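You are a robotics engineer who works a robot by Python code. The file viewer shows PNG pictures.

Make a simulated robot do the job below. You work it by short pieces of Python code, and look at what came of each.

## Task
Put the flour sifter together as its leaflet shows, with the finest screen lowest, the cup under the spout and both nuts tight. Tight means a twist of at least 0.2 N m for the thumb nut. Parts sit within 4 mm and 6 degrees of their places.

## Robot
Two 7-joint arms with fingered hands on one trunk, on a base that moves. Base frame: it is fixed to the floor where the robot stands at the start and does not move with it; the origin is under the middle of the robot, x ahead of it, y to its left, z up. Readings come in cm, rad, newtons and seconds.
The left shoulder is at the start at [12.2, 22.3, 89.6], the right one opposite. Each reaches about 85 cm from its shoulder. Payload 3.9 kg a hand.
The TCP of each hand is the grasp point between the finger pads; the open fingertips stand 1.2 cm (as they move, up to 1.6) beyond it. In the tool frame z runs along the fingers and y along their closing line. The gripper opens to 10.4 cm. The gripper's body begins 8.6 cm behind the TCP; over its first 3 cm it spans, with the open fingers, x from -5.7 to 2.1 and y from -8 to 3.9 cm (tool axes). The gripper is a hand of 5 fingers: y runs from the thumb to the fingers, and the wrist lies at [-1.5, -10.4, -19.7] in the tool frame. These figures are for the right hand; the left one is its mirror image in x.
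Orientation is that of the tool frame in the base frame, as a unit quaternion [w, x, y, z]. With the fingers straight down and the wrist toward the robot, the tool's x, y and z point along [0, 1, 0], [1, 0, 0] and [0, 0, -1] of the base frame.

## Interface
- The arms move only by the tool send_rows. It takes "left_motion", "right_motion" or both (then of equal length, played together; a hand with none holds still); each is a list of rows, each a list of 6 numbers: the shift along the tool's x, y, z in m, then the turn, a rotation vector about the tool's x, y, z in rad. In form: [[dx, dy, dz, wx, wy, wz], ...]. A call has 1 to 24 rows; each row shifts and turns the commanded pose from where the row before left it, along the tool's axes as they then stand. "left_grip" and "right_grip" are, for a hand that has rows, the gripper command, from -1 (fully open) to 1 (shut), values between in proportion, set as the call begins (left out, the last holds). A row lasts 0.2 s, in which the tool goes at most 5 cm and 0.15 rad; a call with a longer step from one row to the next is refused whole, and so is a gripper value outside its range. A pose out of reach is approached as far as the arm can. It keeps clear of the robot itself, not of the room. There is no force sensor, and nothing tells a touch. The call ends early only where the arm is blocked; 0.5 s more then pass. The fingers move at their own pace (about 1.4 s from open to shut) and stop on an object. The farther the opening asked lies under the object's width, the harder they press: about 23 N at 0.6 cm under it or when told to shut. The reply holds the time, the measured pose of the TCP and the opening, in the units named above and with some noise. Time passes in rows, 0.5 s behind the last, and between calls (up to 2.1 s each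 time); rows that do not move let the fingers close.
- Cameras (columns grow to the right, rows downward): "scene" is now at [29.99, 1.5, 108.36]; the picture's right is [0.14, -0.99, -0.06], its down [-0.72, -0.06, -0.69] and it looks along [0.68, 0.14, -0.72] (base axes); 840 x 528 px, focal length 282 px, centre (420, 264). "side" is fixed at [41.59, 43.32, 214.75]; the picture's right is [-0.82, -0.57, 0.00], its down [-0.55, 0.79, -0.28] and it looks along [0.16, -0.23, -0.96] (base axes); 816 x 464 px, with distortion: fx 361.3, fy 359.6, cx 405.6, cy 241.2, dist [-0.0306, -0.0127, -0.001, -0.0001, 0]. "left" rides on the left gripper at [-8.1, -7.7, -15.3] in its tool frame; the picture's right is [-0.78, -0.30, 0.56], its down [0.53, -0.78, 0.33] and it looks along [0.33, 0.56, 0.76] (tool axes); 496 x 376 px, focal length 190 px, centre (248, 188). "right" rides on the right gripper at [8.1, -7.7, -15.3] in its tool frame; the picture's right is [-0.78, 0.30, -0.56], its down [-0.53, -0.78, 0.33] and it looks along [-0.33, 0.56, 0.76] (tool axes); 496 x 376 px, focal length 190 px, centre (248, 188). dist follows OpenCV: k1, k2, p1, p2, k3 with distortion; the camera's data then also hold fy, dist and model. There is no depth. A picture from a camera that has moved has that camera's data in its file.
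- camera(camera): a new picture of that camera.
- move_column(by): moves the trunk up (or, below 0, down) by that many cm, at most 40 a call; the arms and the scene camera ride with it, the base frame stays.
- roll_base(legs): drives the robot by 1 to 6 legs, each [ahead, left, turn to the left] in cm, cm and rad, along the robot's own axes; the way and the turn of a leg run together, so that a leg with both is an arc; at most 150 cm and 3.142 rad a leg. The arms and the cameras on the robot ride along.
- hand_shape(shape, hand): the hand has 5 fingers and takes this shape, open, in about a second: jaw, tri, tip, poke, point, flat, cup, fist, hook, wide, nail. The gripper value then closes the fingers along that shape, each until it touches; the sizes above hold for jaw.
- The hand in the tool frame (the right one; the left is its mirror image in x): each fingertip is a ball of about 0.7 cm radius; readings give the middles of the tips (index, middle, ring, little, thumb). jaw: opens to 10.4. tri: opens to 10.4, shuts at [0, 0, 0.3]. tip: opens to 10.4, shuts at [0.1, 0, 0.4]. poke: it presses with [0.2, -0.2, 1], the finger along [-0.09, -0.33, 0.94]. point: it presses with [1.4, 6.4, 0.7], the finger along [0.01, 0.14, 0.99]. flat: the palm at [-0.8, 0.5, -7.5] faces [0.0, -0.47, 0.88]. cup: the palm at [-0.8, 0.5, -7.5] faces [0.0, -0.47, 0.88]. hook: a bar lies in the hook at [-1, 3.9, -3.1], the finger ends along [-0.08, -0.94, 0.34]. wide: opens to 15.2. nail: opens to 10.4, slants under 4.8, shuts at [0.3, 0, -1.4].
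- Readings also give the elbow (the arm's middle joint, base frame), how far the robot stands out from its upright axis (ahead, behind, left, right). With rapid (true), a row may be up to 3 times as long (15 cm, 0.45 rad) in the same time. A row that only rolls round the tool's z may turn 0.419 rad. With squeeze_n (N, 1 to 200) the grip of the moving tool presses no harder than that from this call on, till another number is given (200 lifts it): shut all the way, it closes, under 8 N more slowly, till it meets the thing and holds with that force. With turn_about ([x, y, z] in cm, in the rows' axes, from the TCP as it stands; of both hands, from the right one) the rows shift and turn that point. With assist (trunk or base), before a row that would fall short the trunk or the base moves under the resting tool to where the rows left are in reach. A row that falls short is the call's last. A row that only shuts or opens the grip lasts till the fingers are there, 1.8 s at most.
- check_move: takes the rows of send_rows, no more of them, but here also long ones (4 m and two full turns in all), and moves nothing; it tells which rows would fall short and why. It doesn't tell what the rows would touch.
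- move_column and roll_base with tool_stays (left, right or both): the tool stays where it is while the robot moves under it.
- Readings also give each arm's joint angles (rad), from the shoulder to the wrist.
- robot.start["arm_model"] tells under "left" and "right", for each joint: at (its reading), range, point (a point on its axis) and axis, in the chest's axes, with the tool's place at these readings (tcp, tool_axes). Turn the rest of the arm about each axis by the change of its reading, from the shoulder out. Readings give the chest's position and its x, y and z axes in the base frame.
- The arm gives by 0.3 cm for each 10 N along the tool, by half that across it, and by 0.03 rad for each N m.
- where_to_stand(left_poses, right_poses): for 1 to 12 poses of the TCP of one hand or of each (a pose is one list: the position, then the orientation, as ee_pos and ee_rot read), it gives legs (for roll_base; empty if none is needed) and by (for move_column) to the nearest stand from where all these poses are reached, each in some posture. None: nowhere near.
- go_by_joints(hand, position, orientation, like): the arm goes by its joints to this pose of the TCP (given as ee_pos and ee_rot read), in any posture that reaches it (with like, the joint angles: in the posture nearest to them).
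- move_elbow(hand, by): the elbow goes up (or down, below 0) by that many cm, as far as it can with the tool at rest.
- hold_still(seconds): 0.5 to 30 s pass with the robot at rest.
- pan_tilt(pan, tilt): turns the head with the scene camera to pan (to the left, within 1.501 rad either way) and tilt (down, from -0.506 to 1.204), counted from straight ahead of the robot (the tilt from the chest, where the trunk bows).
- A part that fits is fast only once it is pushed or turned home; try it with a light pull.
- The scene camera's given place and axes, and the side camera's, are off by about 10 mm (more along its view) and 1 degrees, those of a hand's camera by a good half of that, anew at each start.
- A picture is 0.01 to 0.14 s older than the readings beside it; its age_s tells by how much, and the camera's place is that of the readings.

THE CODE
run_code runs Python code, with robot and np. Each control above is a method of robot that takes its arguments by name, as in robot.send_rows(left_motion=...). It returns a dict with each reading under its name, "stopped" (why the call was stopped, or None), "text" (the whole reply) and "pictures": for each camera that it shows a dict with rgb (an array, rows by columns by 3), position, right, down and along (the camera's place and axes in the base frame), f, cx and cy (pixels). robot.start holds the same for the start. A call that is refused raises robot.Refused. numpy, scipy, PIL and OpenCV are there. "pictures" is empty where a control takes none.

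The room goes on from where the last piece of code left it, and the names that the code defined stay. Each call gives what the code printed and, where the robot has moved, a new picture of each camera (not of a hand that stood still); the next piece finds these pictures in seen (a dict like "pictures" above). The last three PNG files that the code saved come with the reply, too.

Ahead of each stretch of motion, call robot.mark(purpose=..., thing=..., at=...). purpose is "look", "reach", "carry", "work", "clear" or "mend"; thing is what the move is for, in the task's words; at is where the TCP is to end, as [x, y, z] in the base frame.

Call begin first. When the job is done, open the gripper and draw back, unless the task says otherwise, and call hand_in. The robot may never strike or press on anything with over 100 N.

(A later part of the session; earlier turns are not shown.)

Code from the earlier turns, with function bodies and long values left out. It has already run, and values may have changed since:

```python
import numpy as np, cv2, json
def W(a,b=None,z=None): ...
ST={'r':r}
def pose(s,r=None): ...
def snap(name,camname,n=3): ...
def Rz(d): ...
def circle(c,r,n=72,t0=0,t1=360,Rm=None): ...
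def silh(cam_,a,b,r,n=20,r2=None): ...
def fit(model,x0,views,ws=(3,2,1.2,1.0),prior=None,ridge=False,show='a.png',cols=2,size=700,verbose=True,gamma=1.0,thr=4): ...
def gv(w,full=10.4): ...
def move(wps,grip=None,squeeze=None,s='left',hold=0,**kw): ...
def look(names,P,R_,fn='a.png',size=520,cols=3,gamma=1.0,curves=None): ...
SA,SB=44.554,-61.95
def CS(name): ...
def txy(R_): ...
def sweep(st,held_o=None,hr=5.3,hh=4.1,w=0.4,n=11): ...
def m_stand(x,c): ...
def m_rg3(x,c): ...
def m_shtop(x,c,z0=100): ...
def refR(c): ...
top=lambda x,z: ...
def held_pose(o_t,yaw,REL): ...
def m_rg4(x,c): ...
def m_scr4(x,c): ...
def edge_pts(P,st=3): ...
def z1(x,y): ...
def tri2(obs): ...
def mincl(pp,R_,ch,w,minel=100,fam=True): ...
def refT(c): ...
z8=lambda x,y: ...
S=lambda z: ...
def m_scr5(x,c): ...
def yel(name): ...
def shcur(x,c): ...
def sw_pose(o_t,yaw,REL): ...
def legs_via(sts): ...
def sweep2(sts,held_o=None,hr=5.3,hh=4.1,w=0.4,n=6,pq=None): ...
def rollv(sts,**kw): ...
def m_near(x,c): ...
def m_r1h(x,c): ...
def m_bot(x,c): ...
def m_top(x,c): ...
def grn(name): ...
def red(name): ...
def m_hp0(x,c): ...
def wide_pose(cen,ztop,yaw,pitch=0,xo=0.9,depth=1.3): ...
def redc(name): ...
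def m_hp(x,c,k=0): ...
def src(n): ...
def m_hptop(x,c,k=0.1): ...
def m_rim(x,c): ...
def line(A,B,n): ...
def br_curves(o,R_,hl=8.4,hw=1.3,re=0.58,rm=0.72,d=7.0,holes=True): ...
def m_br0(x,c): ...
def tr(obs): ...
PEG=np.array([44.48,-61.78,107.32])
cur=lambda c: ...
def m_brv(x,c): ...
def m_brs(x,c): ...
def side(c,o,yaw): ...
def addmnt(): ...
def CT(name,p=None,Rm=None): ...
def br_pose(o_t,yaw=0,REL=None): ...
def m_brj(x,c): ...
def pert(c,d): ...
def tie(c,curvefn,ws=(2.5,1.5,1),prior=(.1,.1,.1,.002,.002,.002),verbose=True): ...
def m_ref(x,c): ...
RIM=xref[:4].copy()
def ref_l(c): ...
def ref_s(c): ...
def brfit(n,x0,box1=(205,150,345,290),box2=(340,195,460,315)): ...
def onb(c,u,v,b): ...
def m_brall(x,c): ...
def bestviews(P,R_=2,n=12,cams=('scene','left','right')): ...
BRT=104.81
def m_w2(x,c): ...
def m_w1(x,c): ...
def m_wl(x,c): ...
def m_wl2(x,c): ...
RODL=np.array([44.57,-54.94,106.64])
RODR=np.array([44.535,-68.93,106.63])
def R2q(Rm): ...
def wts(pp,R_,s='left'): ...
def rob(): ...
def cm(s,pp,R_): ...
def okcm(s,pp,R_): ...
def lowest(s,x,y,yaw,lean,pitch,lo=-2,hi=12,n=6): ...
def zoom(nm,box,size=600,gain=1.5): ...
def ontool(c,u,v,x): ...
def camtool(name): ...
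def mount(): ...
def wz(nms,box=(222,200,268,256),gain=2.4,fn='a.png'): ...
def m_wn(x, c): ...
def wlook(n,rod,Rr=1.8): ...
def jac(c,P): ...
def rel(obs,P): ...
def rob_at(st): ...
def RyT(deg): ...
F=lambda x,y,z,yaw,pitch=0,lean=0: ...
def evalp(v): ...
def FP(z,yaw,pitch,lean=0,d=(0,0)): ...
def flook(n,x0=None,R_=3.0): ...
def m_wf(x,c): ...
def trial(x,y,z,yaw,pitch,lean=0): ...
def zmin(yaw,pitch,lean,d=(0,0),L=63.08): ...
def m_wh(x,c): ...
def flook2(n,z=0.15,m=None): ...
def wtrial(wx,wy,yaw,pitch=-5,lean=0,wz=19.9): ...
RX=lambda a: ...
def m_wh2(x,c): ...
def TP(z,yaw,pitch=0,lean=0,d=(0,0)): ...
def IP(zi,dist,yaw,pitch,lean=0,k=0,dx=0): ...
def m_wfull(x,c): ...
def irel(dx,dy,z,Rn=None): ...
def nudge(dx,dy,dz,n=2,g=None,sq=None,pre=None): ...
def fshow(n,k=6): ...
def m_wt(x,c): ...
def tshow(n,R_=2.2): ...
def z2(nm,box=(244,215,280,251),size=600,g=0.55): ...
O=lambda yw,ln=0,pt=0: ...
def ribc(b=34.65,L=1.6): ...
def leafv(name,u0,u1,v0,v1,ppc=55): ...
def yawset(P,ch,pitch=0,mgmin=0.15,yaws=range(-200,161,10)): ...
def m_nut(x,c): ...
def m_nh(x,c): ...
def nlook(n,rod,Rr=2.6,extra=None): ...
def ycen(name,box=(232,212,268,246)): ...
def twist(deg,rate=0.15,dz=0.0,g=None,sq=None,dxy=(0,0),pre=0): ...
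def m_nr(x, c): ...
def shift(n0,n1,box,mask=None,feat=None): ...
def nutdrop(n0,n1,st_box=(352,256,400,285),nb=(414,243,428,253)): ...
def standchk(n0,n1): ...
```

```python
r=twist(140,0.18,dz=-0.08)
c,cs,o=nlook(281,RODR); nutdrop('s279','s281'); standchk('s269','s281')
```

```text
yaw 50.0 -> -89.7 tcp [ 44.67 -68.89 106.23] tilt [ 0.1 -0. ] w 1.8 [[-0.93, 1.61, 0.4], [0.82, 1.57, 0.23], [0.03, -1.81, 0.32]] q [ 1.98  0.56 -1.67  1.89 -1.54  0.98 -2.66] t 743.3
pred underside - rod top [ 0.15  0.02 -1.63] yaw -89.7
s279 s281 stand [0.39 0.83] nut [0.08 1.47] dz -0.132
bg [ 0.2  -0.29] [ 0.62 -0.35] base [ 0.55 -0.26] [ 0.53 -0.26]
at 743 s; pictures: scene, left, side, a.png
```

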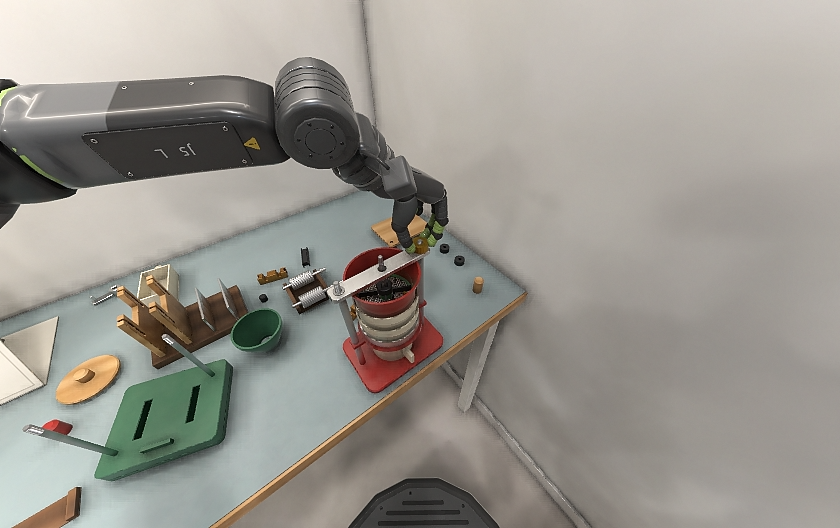

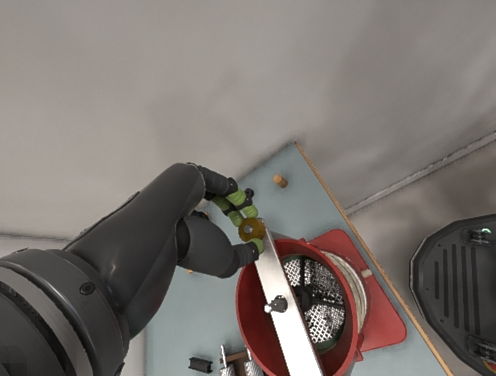

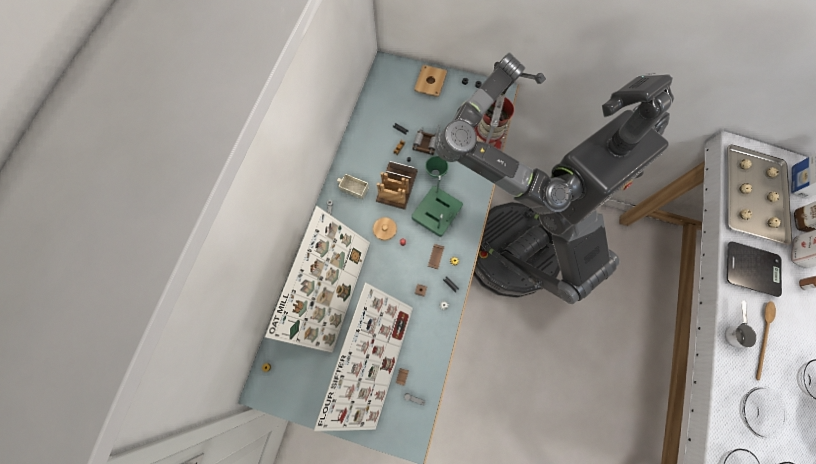

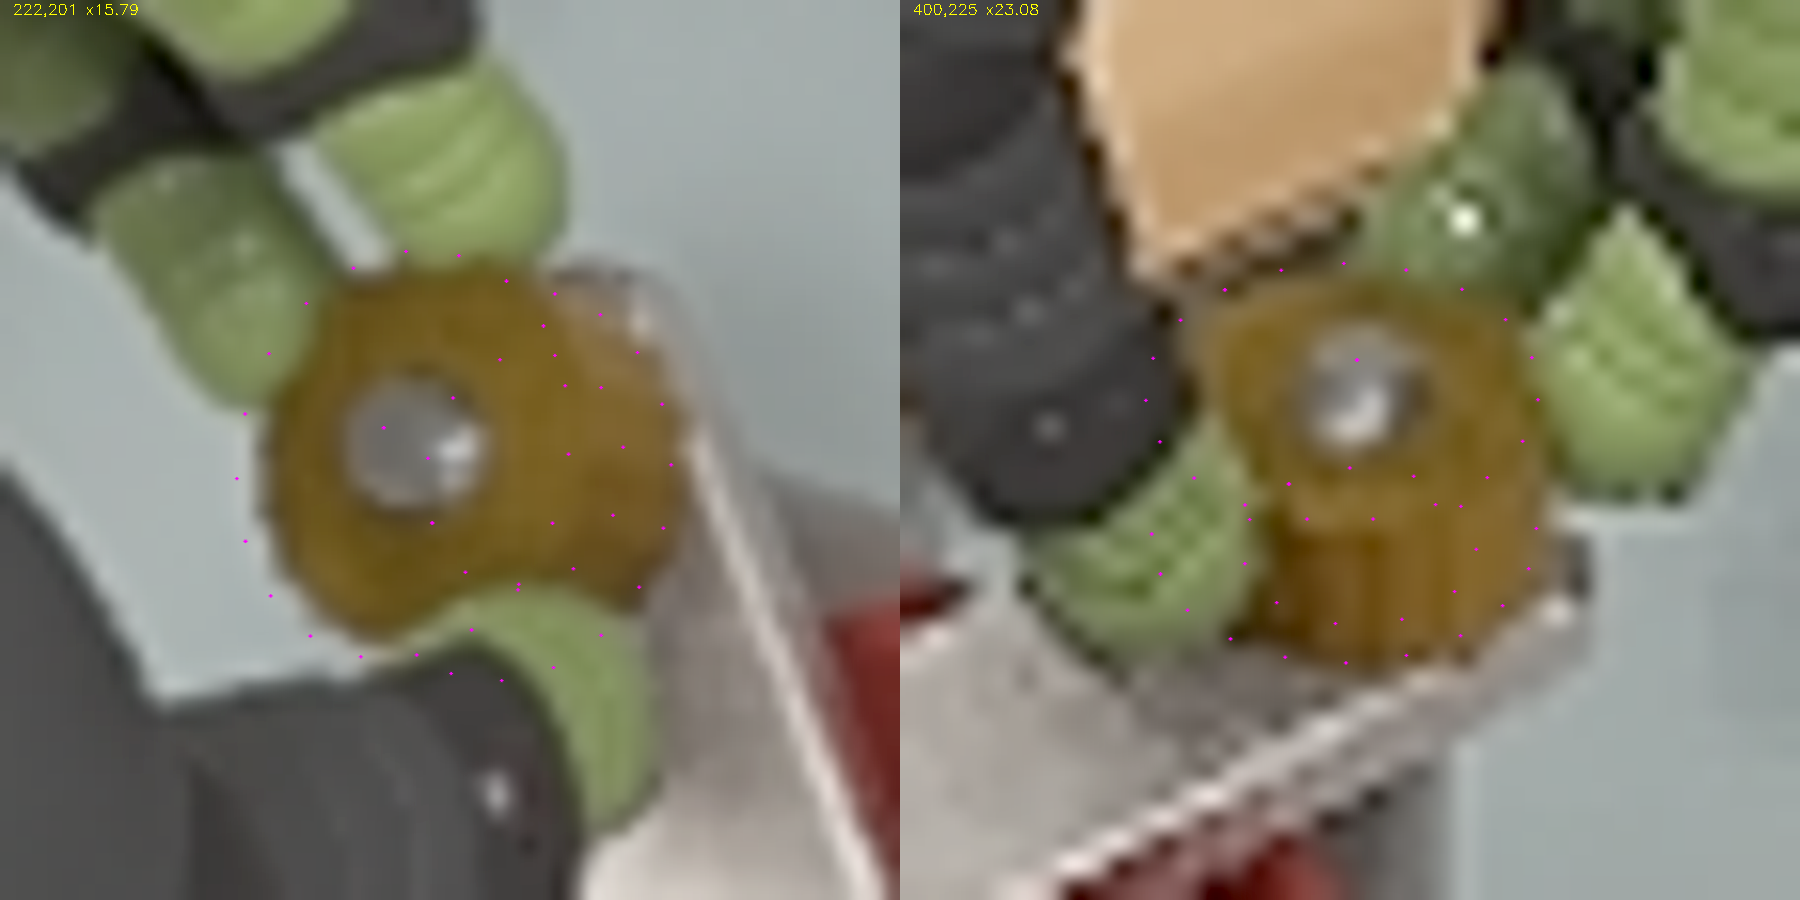

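```python
r=twist(-290,0.27,dz=-0.13,g=gv(3.6),pre=1)
r=twist(150,0.2,dz=-0.04,g=1,sq=10,pre=1)
c,cs,o=nlook(282,RODR); nutdrop('s280','s282')
```

```text
yaw -89.7 -> -159.9 tcp [ 44.6  -68.89 105.98] tilt [0.1 0.2] w 3.49 [[-0.91, 2.52, 0.39], [0.89, 2.43, 0.41], [-0.01, -2.58, 0.27]] q [ 2.16  0.27 -2.12  1.35 -0.31  1.23  1.67] t 749.0
yaw -159.9 -> 50.4 tcp [ 44.74 -69.11 105.83] tilt [ 0.3 -0. ] w 1.7 [[-0.86, 1.43, 0.37], [0.94, 1.72, 0.44], [-0.39, -1.67, 0.35]] q [ 2.1  -0.08 -1.88  1.31 -1.25  2.   -0.38] t 753.4
pred underside - rod top [ 0.22 -0.15 -2.03] yaw 50.4
s280 s282 stand [-0.65  0.05] nut [-0.26  0.62] dz -0.118
at 753 s; pictures: scene, left, side, a.png
```

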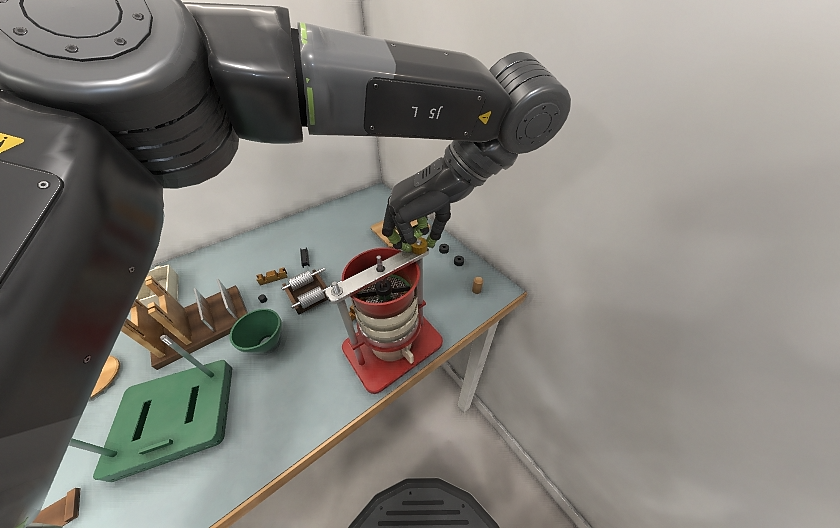

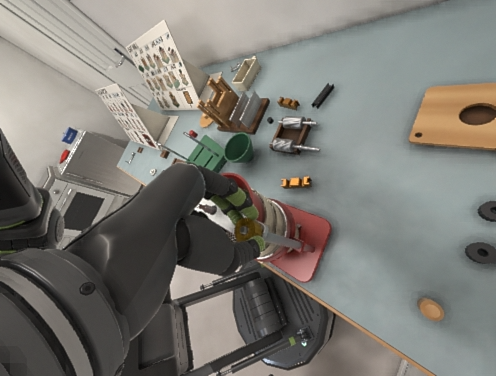

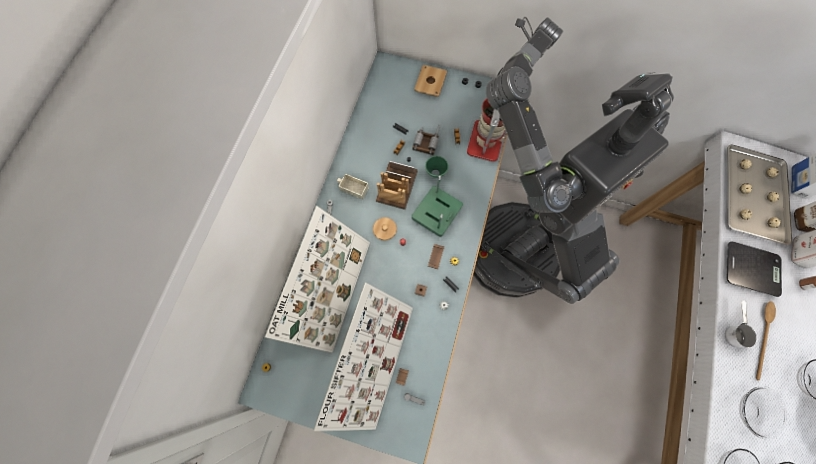

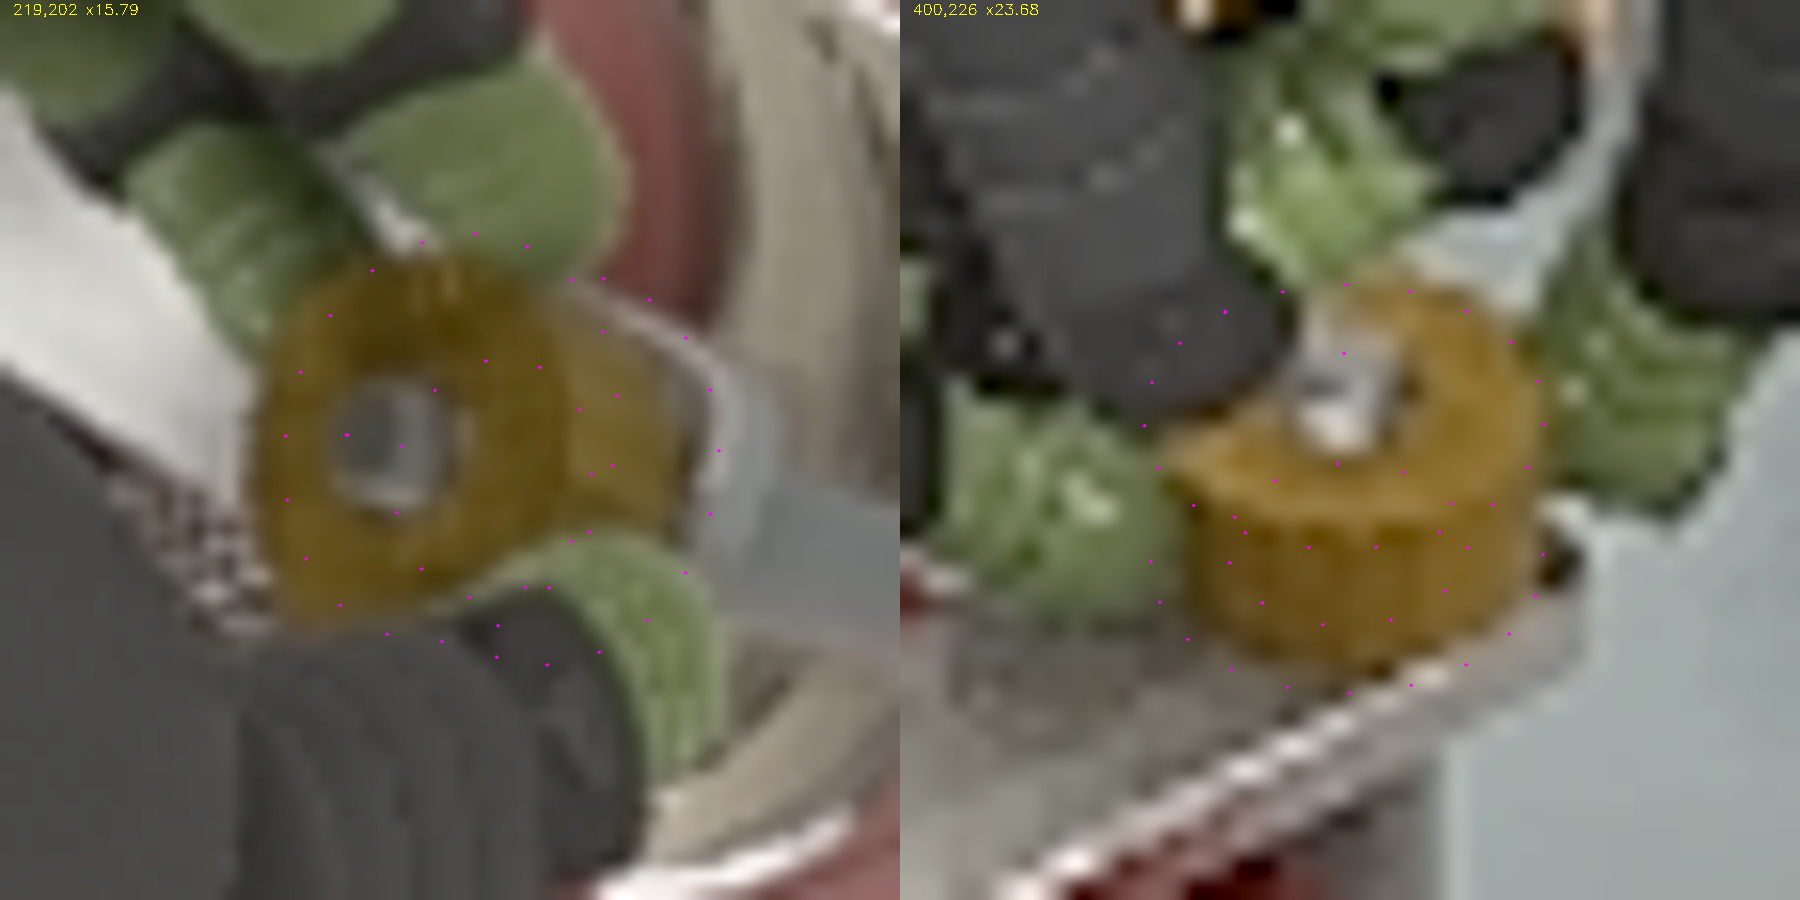

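```python
standchk('s280','s282'); standchk('s269','s282')
def stand_fit(n):
    cs=CS(n); look([cs],[SA,SB,95],17,size=900,cols=1,gamma=0.8,curves=lambda c:[circle(RIM[:3],5.755,40),np.array([RODL,RODL]),np.array([PEG,PEG]),circle(np.r_[RODL[:2],104.97],0.8,10)])
stand_fit('s282'); print(ST['r']['left_ee_rot'],ST['r']['left_joint angles'])
```

```text
bg [-0.93  0.61] [-0.1  -0.06] base [-0.44  0.33] [-0.18  0.17]
bg [-0.74  0.39] [0.11 0.02] base [-0.26  0.18] [-0.07  0.05]
[0.002, 0.184, 0.983, 0.001] [2.103, -0.08, -1.878, 1.309, -1.246, 1.998, -0.384]
at 753 s; pictures: a.png
```

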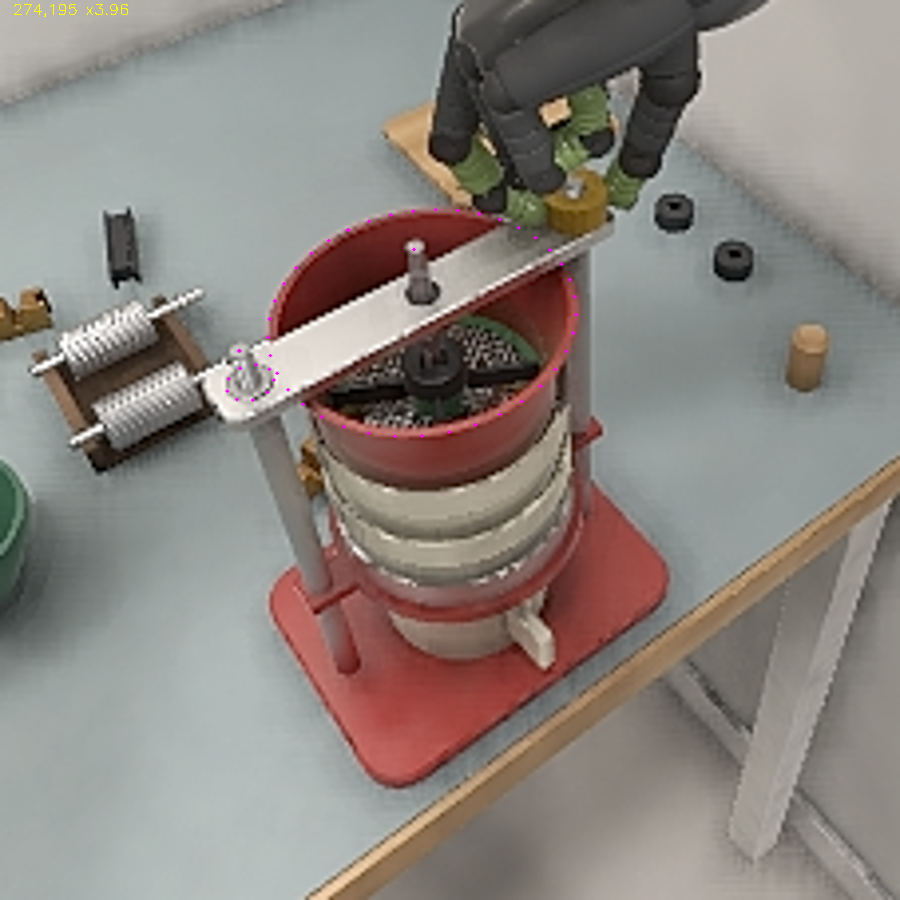

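```python
r=twist(45,0.1,dz=0.12,g=1,sq=20,pre=2)
c,cs,o=nlook(283,RODR); standchk('s282','s283'); print(ST['r']['left_ee_rot'],ST['r']['chest axes'])
```

```text
yaw 50.4 -> 5.1 tcp [ 44.75 -69.27 106.24] tilt [ 0.2 -0.1] w 1.26 [[-0.84, 0.77, 0.11], [0.72, 1.55, 0.25], [-0.48, -0.3, 0.07]] q [ 2.2   0.09 -1.86  1.7  -1.54  1.7  -0.92] t 756.0
pred underside - rod top [ 0.24 -0.33 -1.62] yaw 5.1
bg [-0.78 -0.03] [ 0.09 -0.17] base [-0.53  0.13] [ 0.12 -1.28]
[0.002, 0.548, 0.836, 0.001] [[0.9471, -0.3162, -0.0547], [0.3168, 0.9485, 0.0021], [0.0512, -0.0193, 0.9985]]
at 756 s; pictures: scene, left, side, a.png
```

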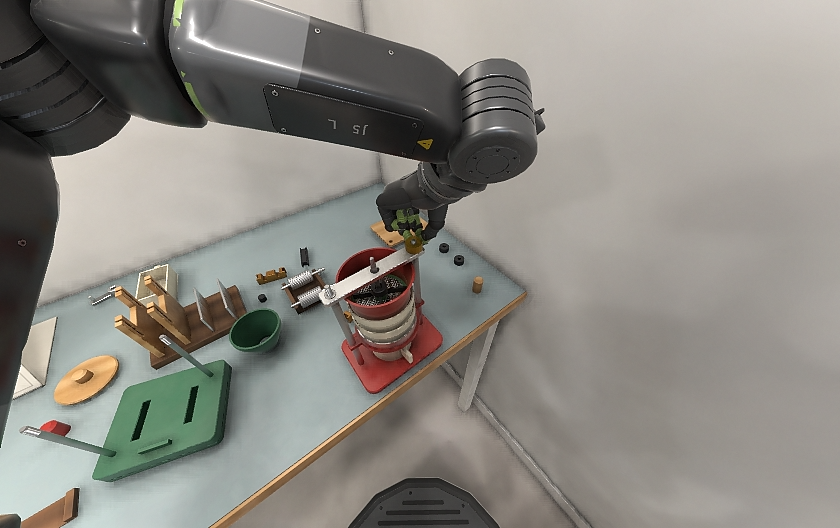

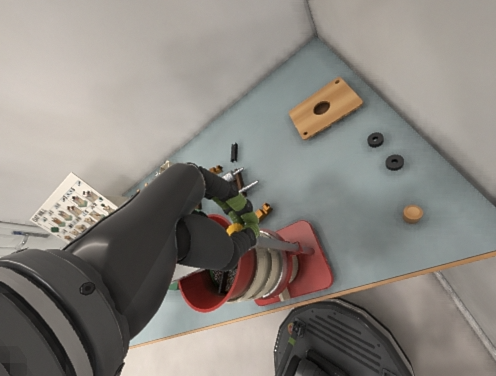

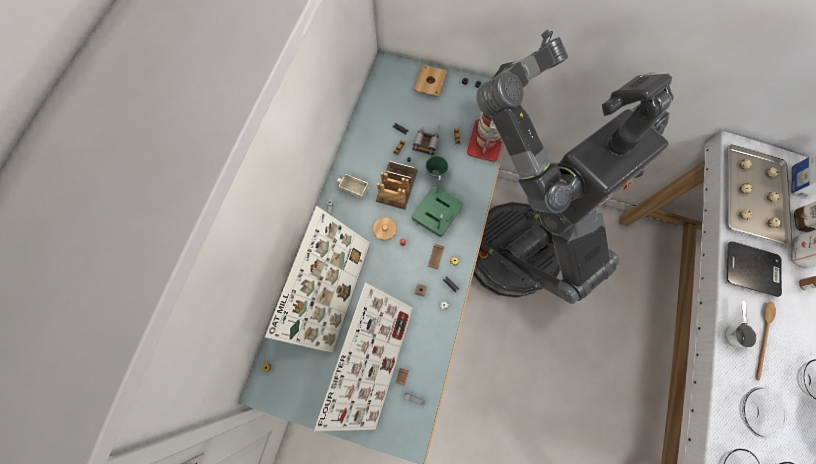

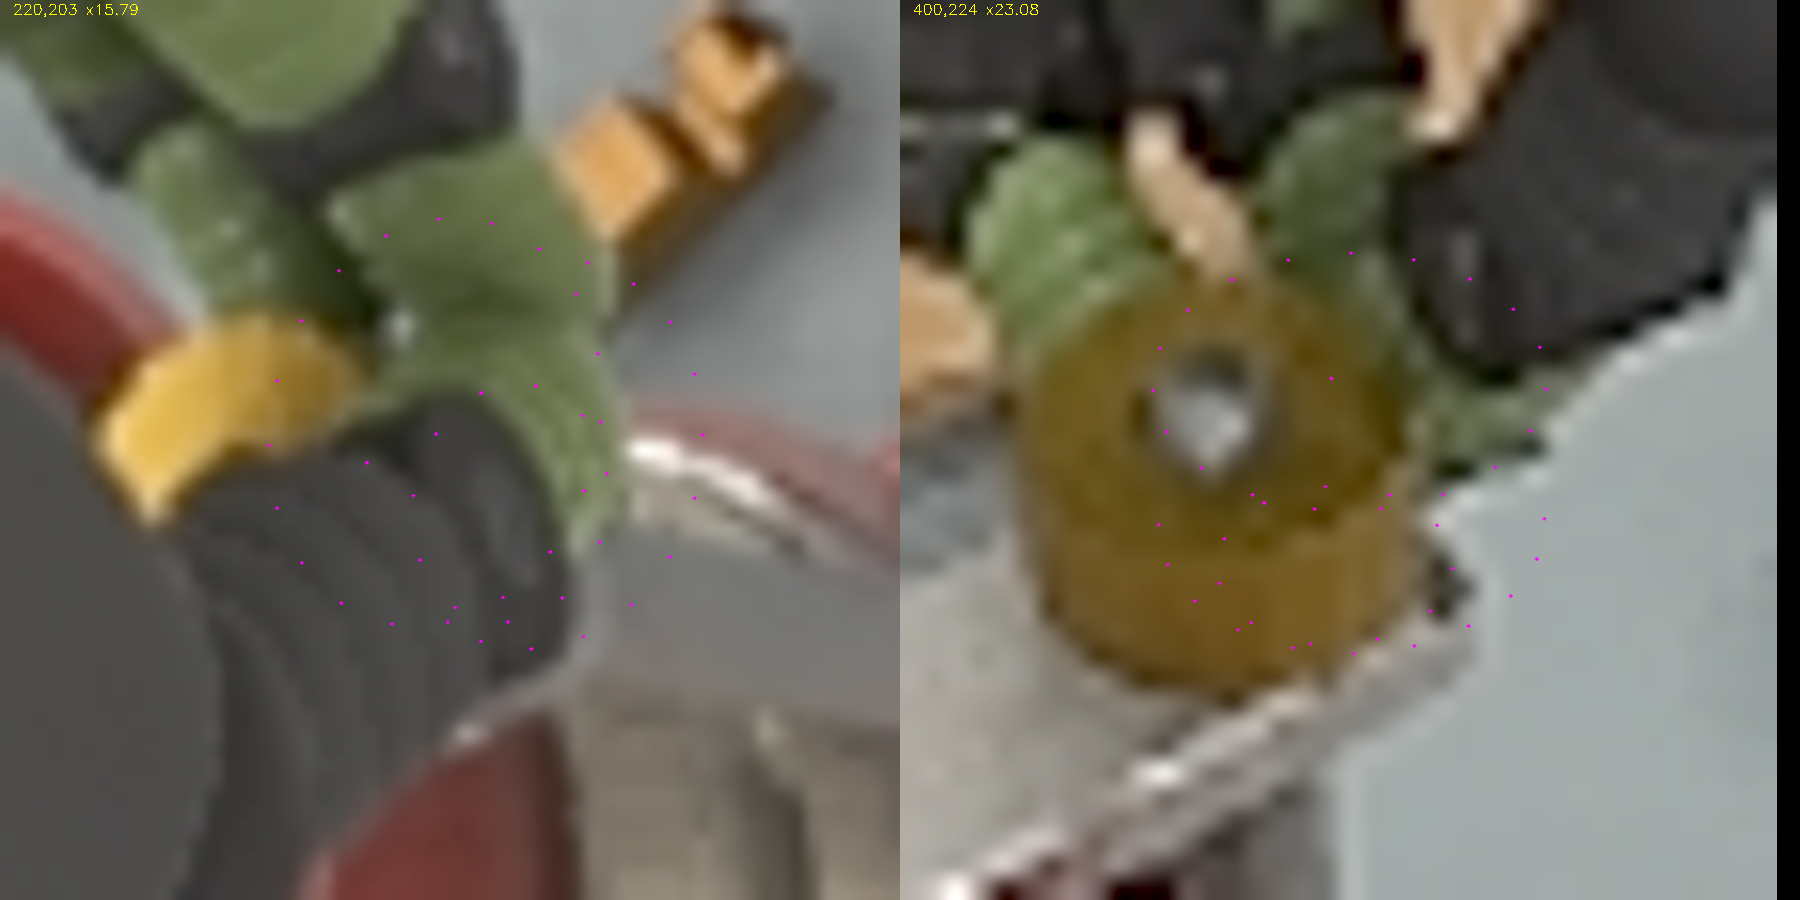

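```python
robot.mark(purpose='mend',thing='sifter stand (leaning under the fingers)',at=W(44.5,-70.1,105.8).tolist())
p,Rm=pose('left'); r=move([(p+[-0.25,-0.9,-0.5],Rm)],v=0.14,hold=1)
print(pose('left')[0],r['left_width'],r['left_fingertips'])
c,cs,o=nlook(284,RODR); standchk('s282','s284')
```

```text
[ 44.71  -70.055 105.79 ] 0.13 [[-0.84, 0.81, 0.39], [0.71, 0.43, 0.13], [2.53, -0.36, -6.45], [3.73, -0.58, -7.05], [-0.4, 0.26, -0.11]]
pred underside - rod top [ 0.2  -1.12 -2.07] yaw 5.2
bg [-0.32 -0.3 ] [ 0.32 -0.05] base [0.86 0.41] [3.26 3.7 ]
at 758 s; pictures: scene, left, side, a.png
```

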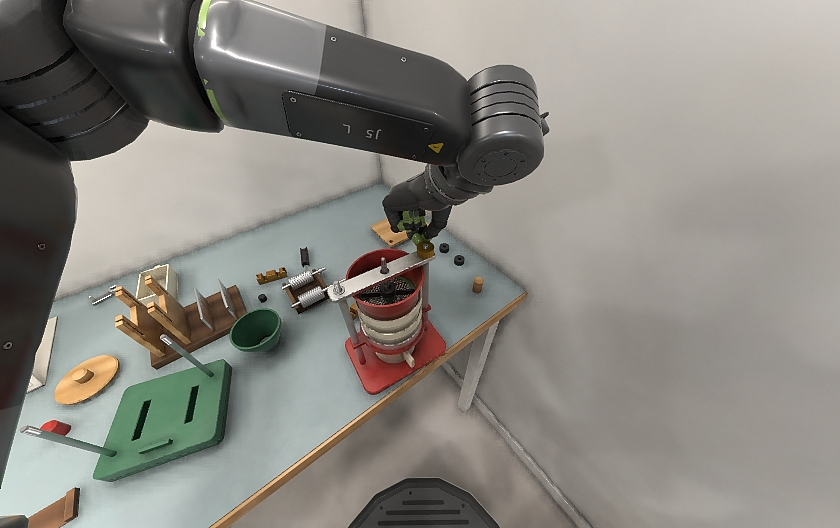

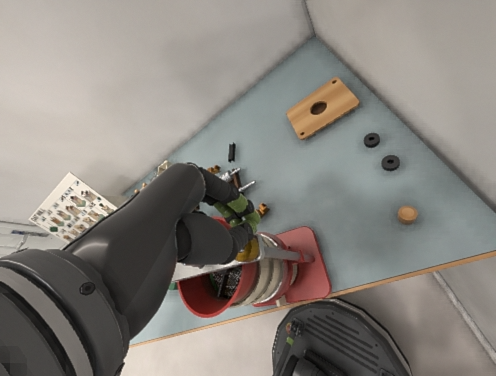

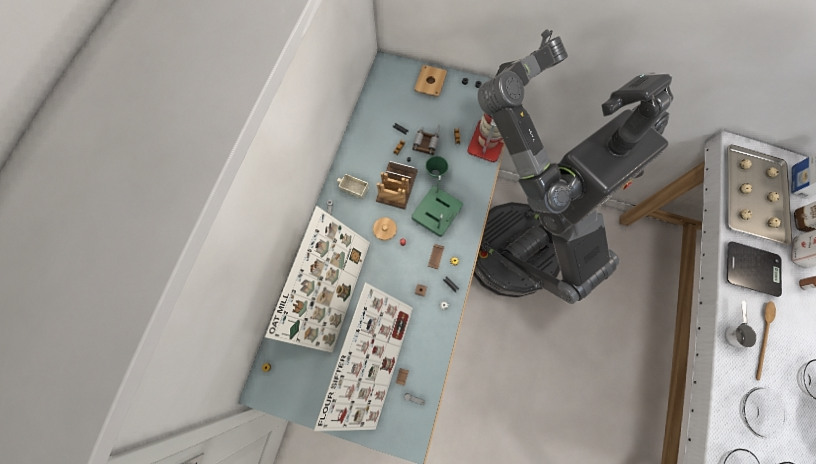

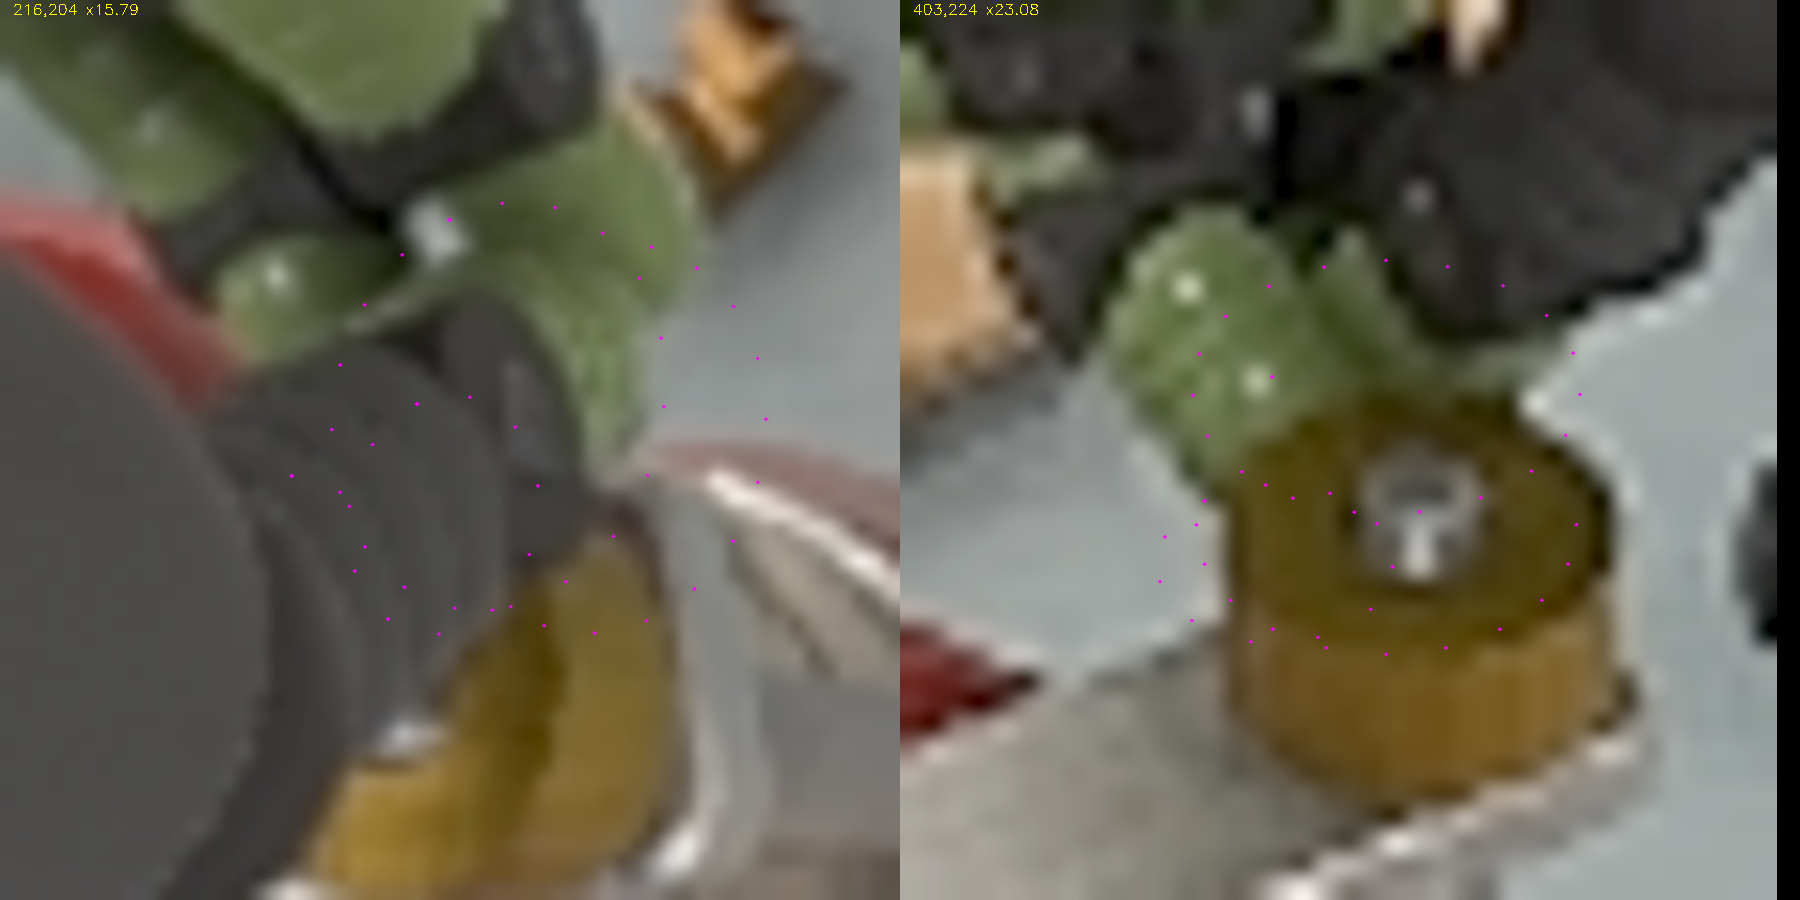

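```python
p,Rm=pose('left'); r=move([(p+[0.9,0,0.1],Rm),(p+[1.3,0.2,1.5],Rm),(p+[0.5,0.6,4.5],Rm)],v=0.45,hold=1)
print(pose('left')[0],r['left_width'],r['left_fingertips'])
snap('l285','left',8); snap('s285','scene',8); standchk('s284','s285')
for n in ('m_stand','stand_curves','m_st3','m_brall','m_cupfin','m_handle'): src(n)
stand_fit('s285')
```

```text
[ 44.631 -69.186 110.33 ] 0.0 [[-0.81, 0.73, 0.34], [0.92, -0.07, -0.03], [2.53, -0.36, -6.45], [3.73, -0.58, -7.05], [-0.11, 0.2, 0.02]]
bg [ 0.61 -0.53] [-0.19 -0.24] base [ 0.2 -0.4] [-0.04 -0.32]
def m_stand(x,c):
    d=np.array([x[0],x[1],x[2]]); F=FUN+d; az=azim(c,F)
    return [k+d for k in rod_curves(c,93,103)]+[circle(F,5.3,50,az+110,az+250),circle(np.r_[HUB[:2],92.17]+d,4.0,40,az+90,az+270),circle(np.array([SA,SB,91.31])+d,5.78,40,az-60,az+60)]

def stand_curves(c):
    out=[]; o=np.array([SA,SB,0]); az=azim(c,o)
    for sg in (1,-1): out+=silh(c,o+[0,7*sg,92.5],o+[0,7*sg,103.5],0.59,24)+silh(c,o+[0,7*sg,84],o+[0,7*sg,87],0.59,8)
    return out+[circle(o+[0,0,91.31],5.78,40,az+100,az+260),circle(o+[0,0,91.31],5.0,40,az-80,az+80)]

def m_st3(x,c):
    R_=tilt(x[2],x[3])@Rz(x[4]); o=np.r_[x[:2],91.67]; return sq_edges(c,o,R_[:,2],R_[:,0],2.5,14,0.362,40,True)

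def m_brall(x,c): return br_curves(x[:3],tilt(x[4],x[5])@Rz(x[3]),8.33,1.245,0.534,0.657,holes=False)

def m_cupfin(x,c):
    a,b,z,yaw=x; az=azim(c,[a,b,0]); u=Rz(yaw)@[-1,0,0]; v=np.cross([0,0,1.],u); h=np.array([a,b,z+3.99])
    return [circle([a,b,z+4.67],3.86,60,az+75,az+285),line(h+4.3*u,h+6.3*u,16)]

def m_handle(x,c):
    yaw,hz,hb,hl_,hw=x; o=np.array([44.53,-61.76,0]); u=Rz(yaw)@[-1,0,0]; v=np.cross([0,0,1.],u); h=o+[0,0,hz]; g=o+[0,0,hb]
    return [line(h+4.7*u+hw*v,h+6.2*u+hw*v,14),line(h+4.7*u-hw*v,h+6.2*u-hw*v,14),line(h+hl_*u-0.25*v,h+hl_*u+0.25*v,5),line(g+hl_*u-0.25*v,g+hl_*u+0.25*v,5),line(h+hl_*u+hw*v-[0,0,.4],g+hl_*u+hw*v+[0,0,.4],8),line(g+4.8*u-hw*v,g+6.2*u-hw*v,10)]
at 762 s; pictures: scene, left, side, a.png
```

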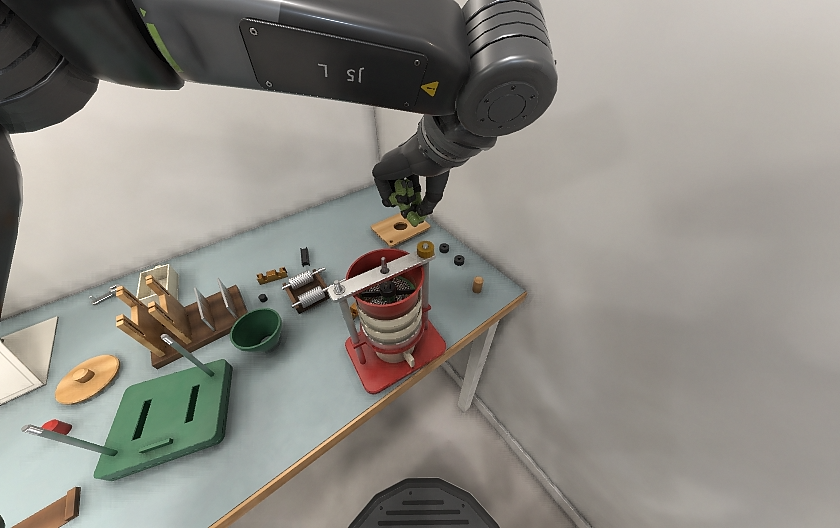

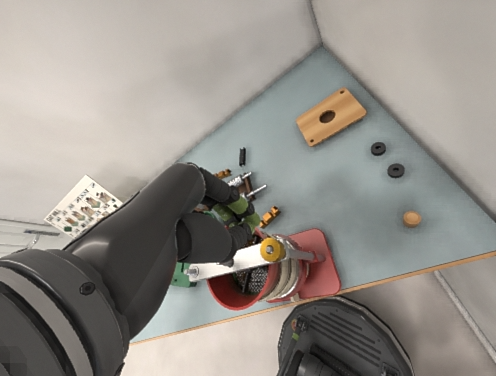

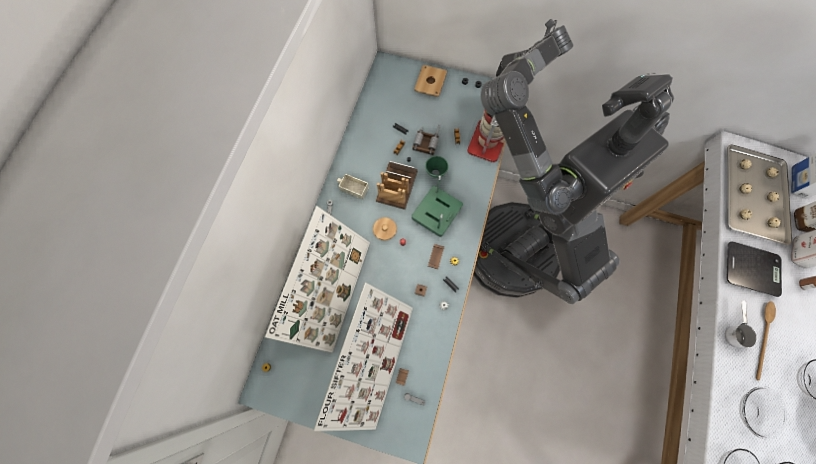

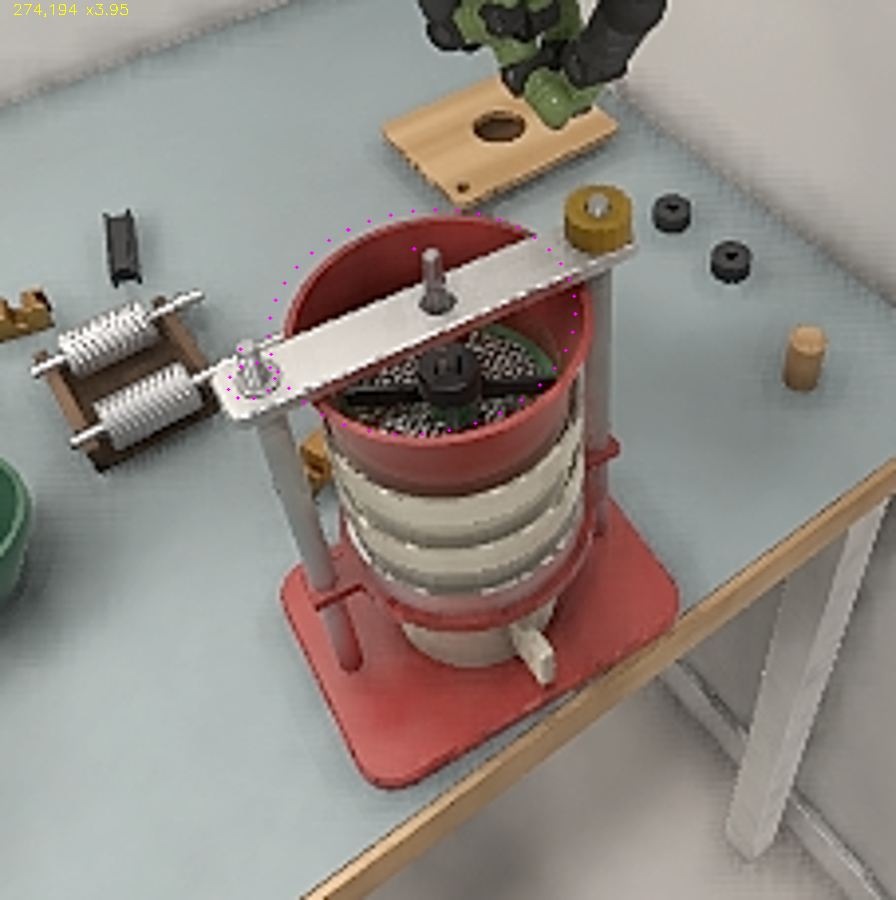

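```python
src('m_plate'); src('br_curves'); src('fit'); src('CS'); print(RIM, BRT)
def stx(P,x): return (np.asarray(P,float)-[SA,SB,0])@Rz(x[2]).T+[SA+x[0],SB+x[1],0]
def rrect(z,ha,hb,rc,n=14):
    out=[line([SA+s*ha,SB-hb+rc,z],[SA+s*ha,SB+hb-rc,z],n) for s in (1,-1)]+[line([SA-ha+rc,SB+s*hb,z],[SA+ha-rc,SB+s*hb,z],n) for s in (1,-1)]; return out
def m_sall(x,c):
    out=[stx(circle(RIM[:3],5.755,50),x)]
    for rd in (RODL,RODR):
        q=stx(rd,x); out+=silh(c,np.r_[q[:2],93],np.r_[q[:2],102.5],0.59,14)
    out+=[stx(line([44.595+s*1.245,-68,104.81],[44.595+s*1.245,-56.2,104.81],16),x) for s in (1,-1)]
    return out
X0=fit(m_sall,[0,0,0],[CS('s266')],ws=(3,2,1.2),prior=[1,1,5],show=None,thr=2)
X1=fit(m_sall,[-0.6,-0.5,-5.5],[CS('s285')],ws=(4,3,2,1.2),prior=[1,1,5],show=None,thr=2)
c=CT('l285'); X2=fit(m_sall,X1,[c],ws=(4,3,2,1.2),prior=[1,1,5],show=None,thr=2)
look([CS('s285'),c],[SA,SB,97],15,size=900,cols=2,gamma=0.8,curves=lambda c:m_sall(X1,c))
```

```text
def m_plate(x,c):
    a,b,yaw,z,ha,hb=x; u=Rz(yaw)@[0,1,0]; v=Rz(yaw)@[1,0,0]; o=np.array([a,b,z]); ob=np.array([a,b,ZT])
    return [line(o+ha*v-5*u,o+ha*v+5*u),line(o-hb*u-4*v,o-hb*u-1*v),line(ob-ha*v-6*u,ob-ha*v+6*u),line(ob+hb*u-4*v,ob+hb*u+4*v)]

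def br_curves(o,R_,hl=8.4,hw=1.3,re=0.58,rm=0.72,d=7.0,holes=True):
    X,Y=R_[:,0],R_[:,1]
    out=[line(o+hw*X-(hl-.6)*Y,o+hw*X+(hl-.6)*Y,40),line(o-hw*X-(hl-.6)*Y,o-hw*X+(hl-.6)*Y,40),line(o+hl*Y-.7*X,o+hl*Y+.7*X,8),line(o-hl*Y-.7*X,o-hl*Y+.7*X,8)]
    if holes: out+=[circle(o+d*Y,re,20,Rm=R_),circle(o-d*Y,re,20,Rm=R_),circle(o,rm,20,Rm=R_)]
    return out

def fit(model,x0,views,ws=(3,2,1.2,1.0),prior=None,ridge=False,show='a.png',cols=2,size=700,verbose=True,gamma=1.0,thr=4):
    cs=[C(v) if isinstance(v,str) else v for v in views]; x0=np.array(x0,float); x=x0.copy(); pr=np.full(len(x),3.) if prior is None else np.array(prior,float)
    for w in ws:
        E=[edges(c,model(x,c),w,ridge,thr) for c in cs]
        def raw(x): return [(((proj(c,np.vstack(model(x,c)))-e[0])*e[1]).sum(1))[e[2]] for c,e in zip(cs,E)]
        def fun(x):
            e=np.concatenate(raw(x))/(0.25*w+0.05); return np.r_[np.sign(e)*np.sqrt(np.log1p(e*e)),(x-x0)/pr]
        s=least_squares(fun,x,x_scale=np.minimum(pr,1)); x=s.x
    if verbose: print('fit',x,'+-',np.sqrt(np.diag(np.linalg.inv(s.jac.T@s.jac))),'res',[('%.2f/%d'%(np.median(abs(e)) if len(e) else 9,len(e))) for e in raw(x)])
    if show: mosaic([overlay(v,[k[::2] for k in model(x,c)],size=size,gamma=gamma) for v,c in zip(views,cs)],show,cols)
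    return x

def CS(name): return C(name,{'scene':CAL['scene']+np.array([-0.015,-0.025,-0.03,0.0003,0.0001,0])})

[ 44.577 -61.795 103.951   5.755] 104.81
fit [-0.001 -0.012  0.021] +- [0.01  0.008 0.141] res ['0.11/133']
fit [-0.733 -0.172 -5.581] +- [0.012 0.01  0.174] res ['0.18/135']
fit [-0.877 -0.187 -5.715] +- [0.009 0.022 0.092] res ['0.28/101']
at 762 s; pictures: a.png
```

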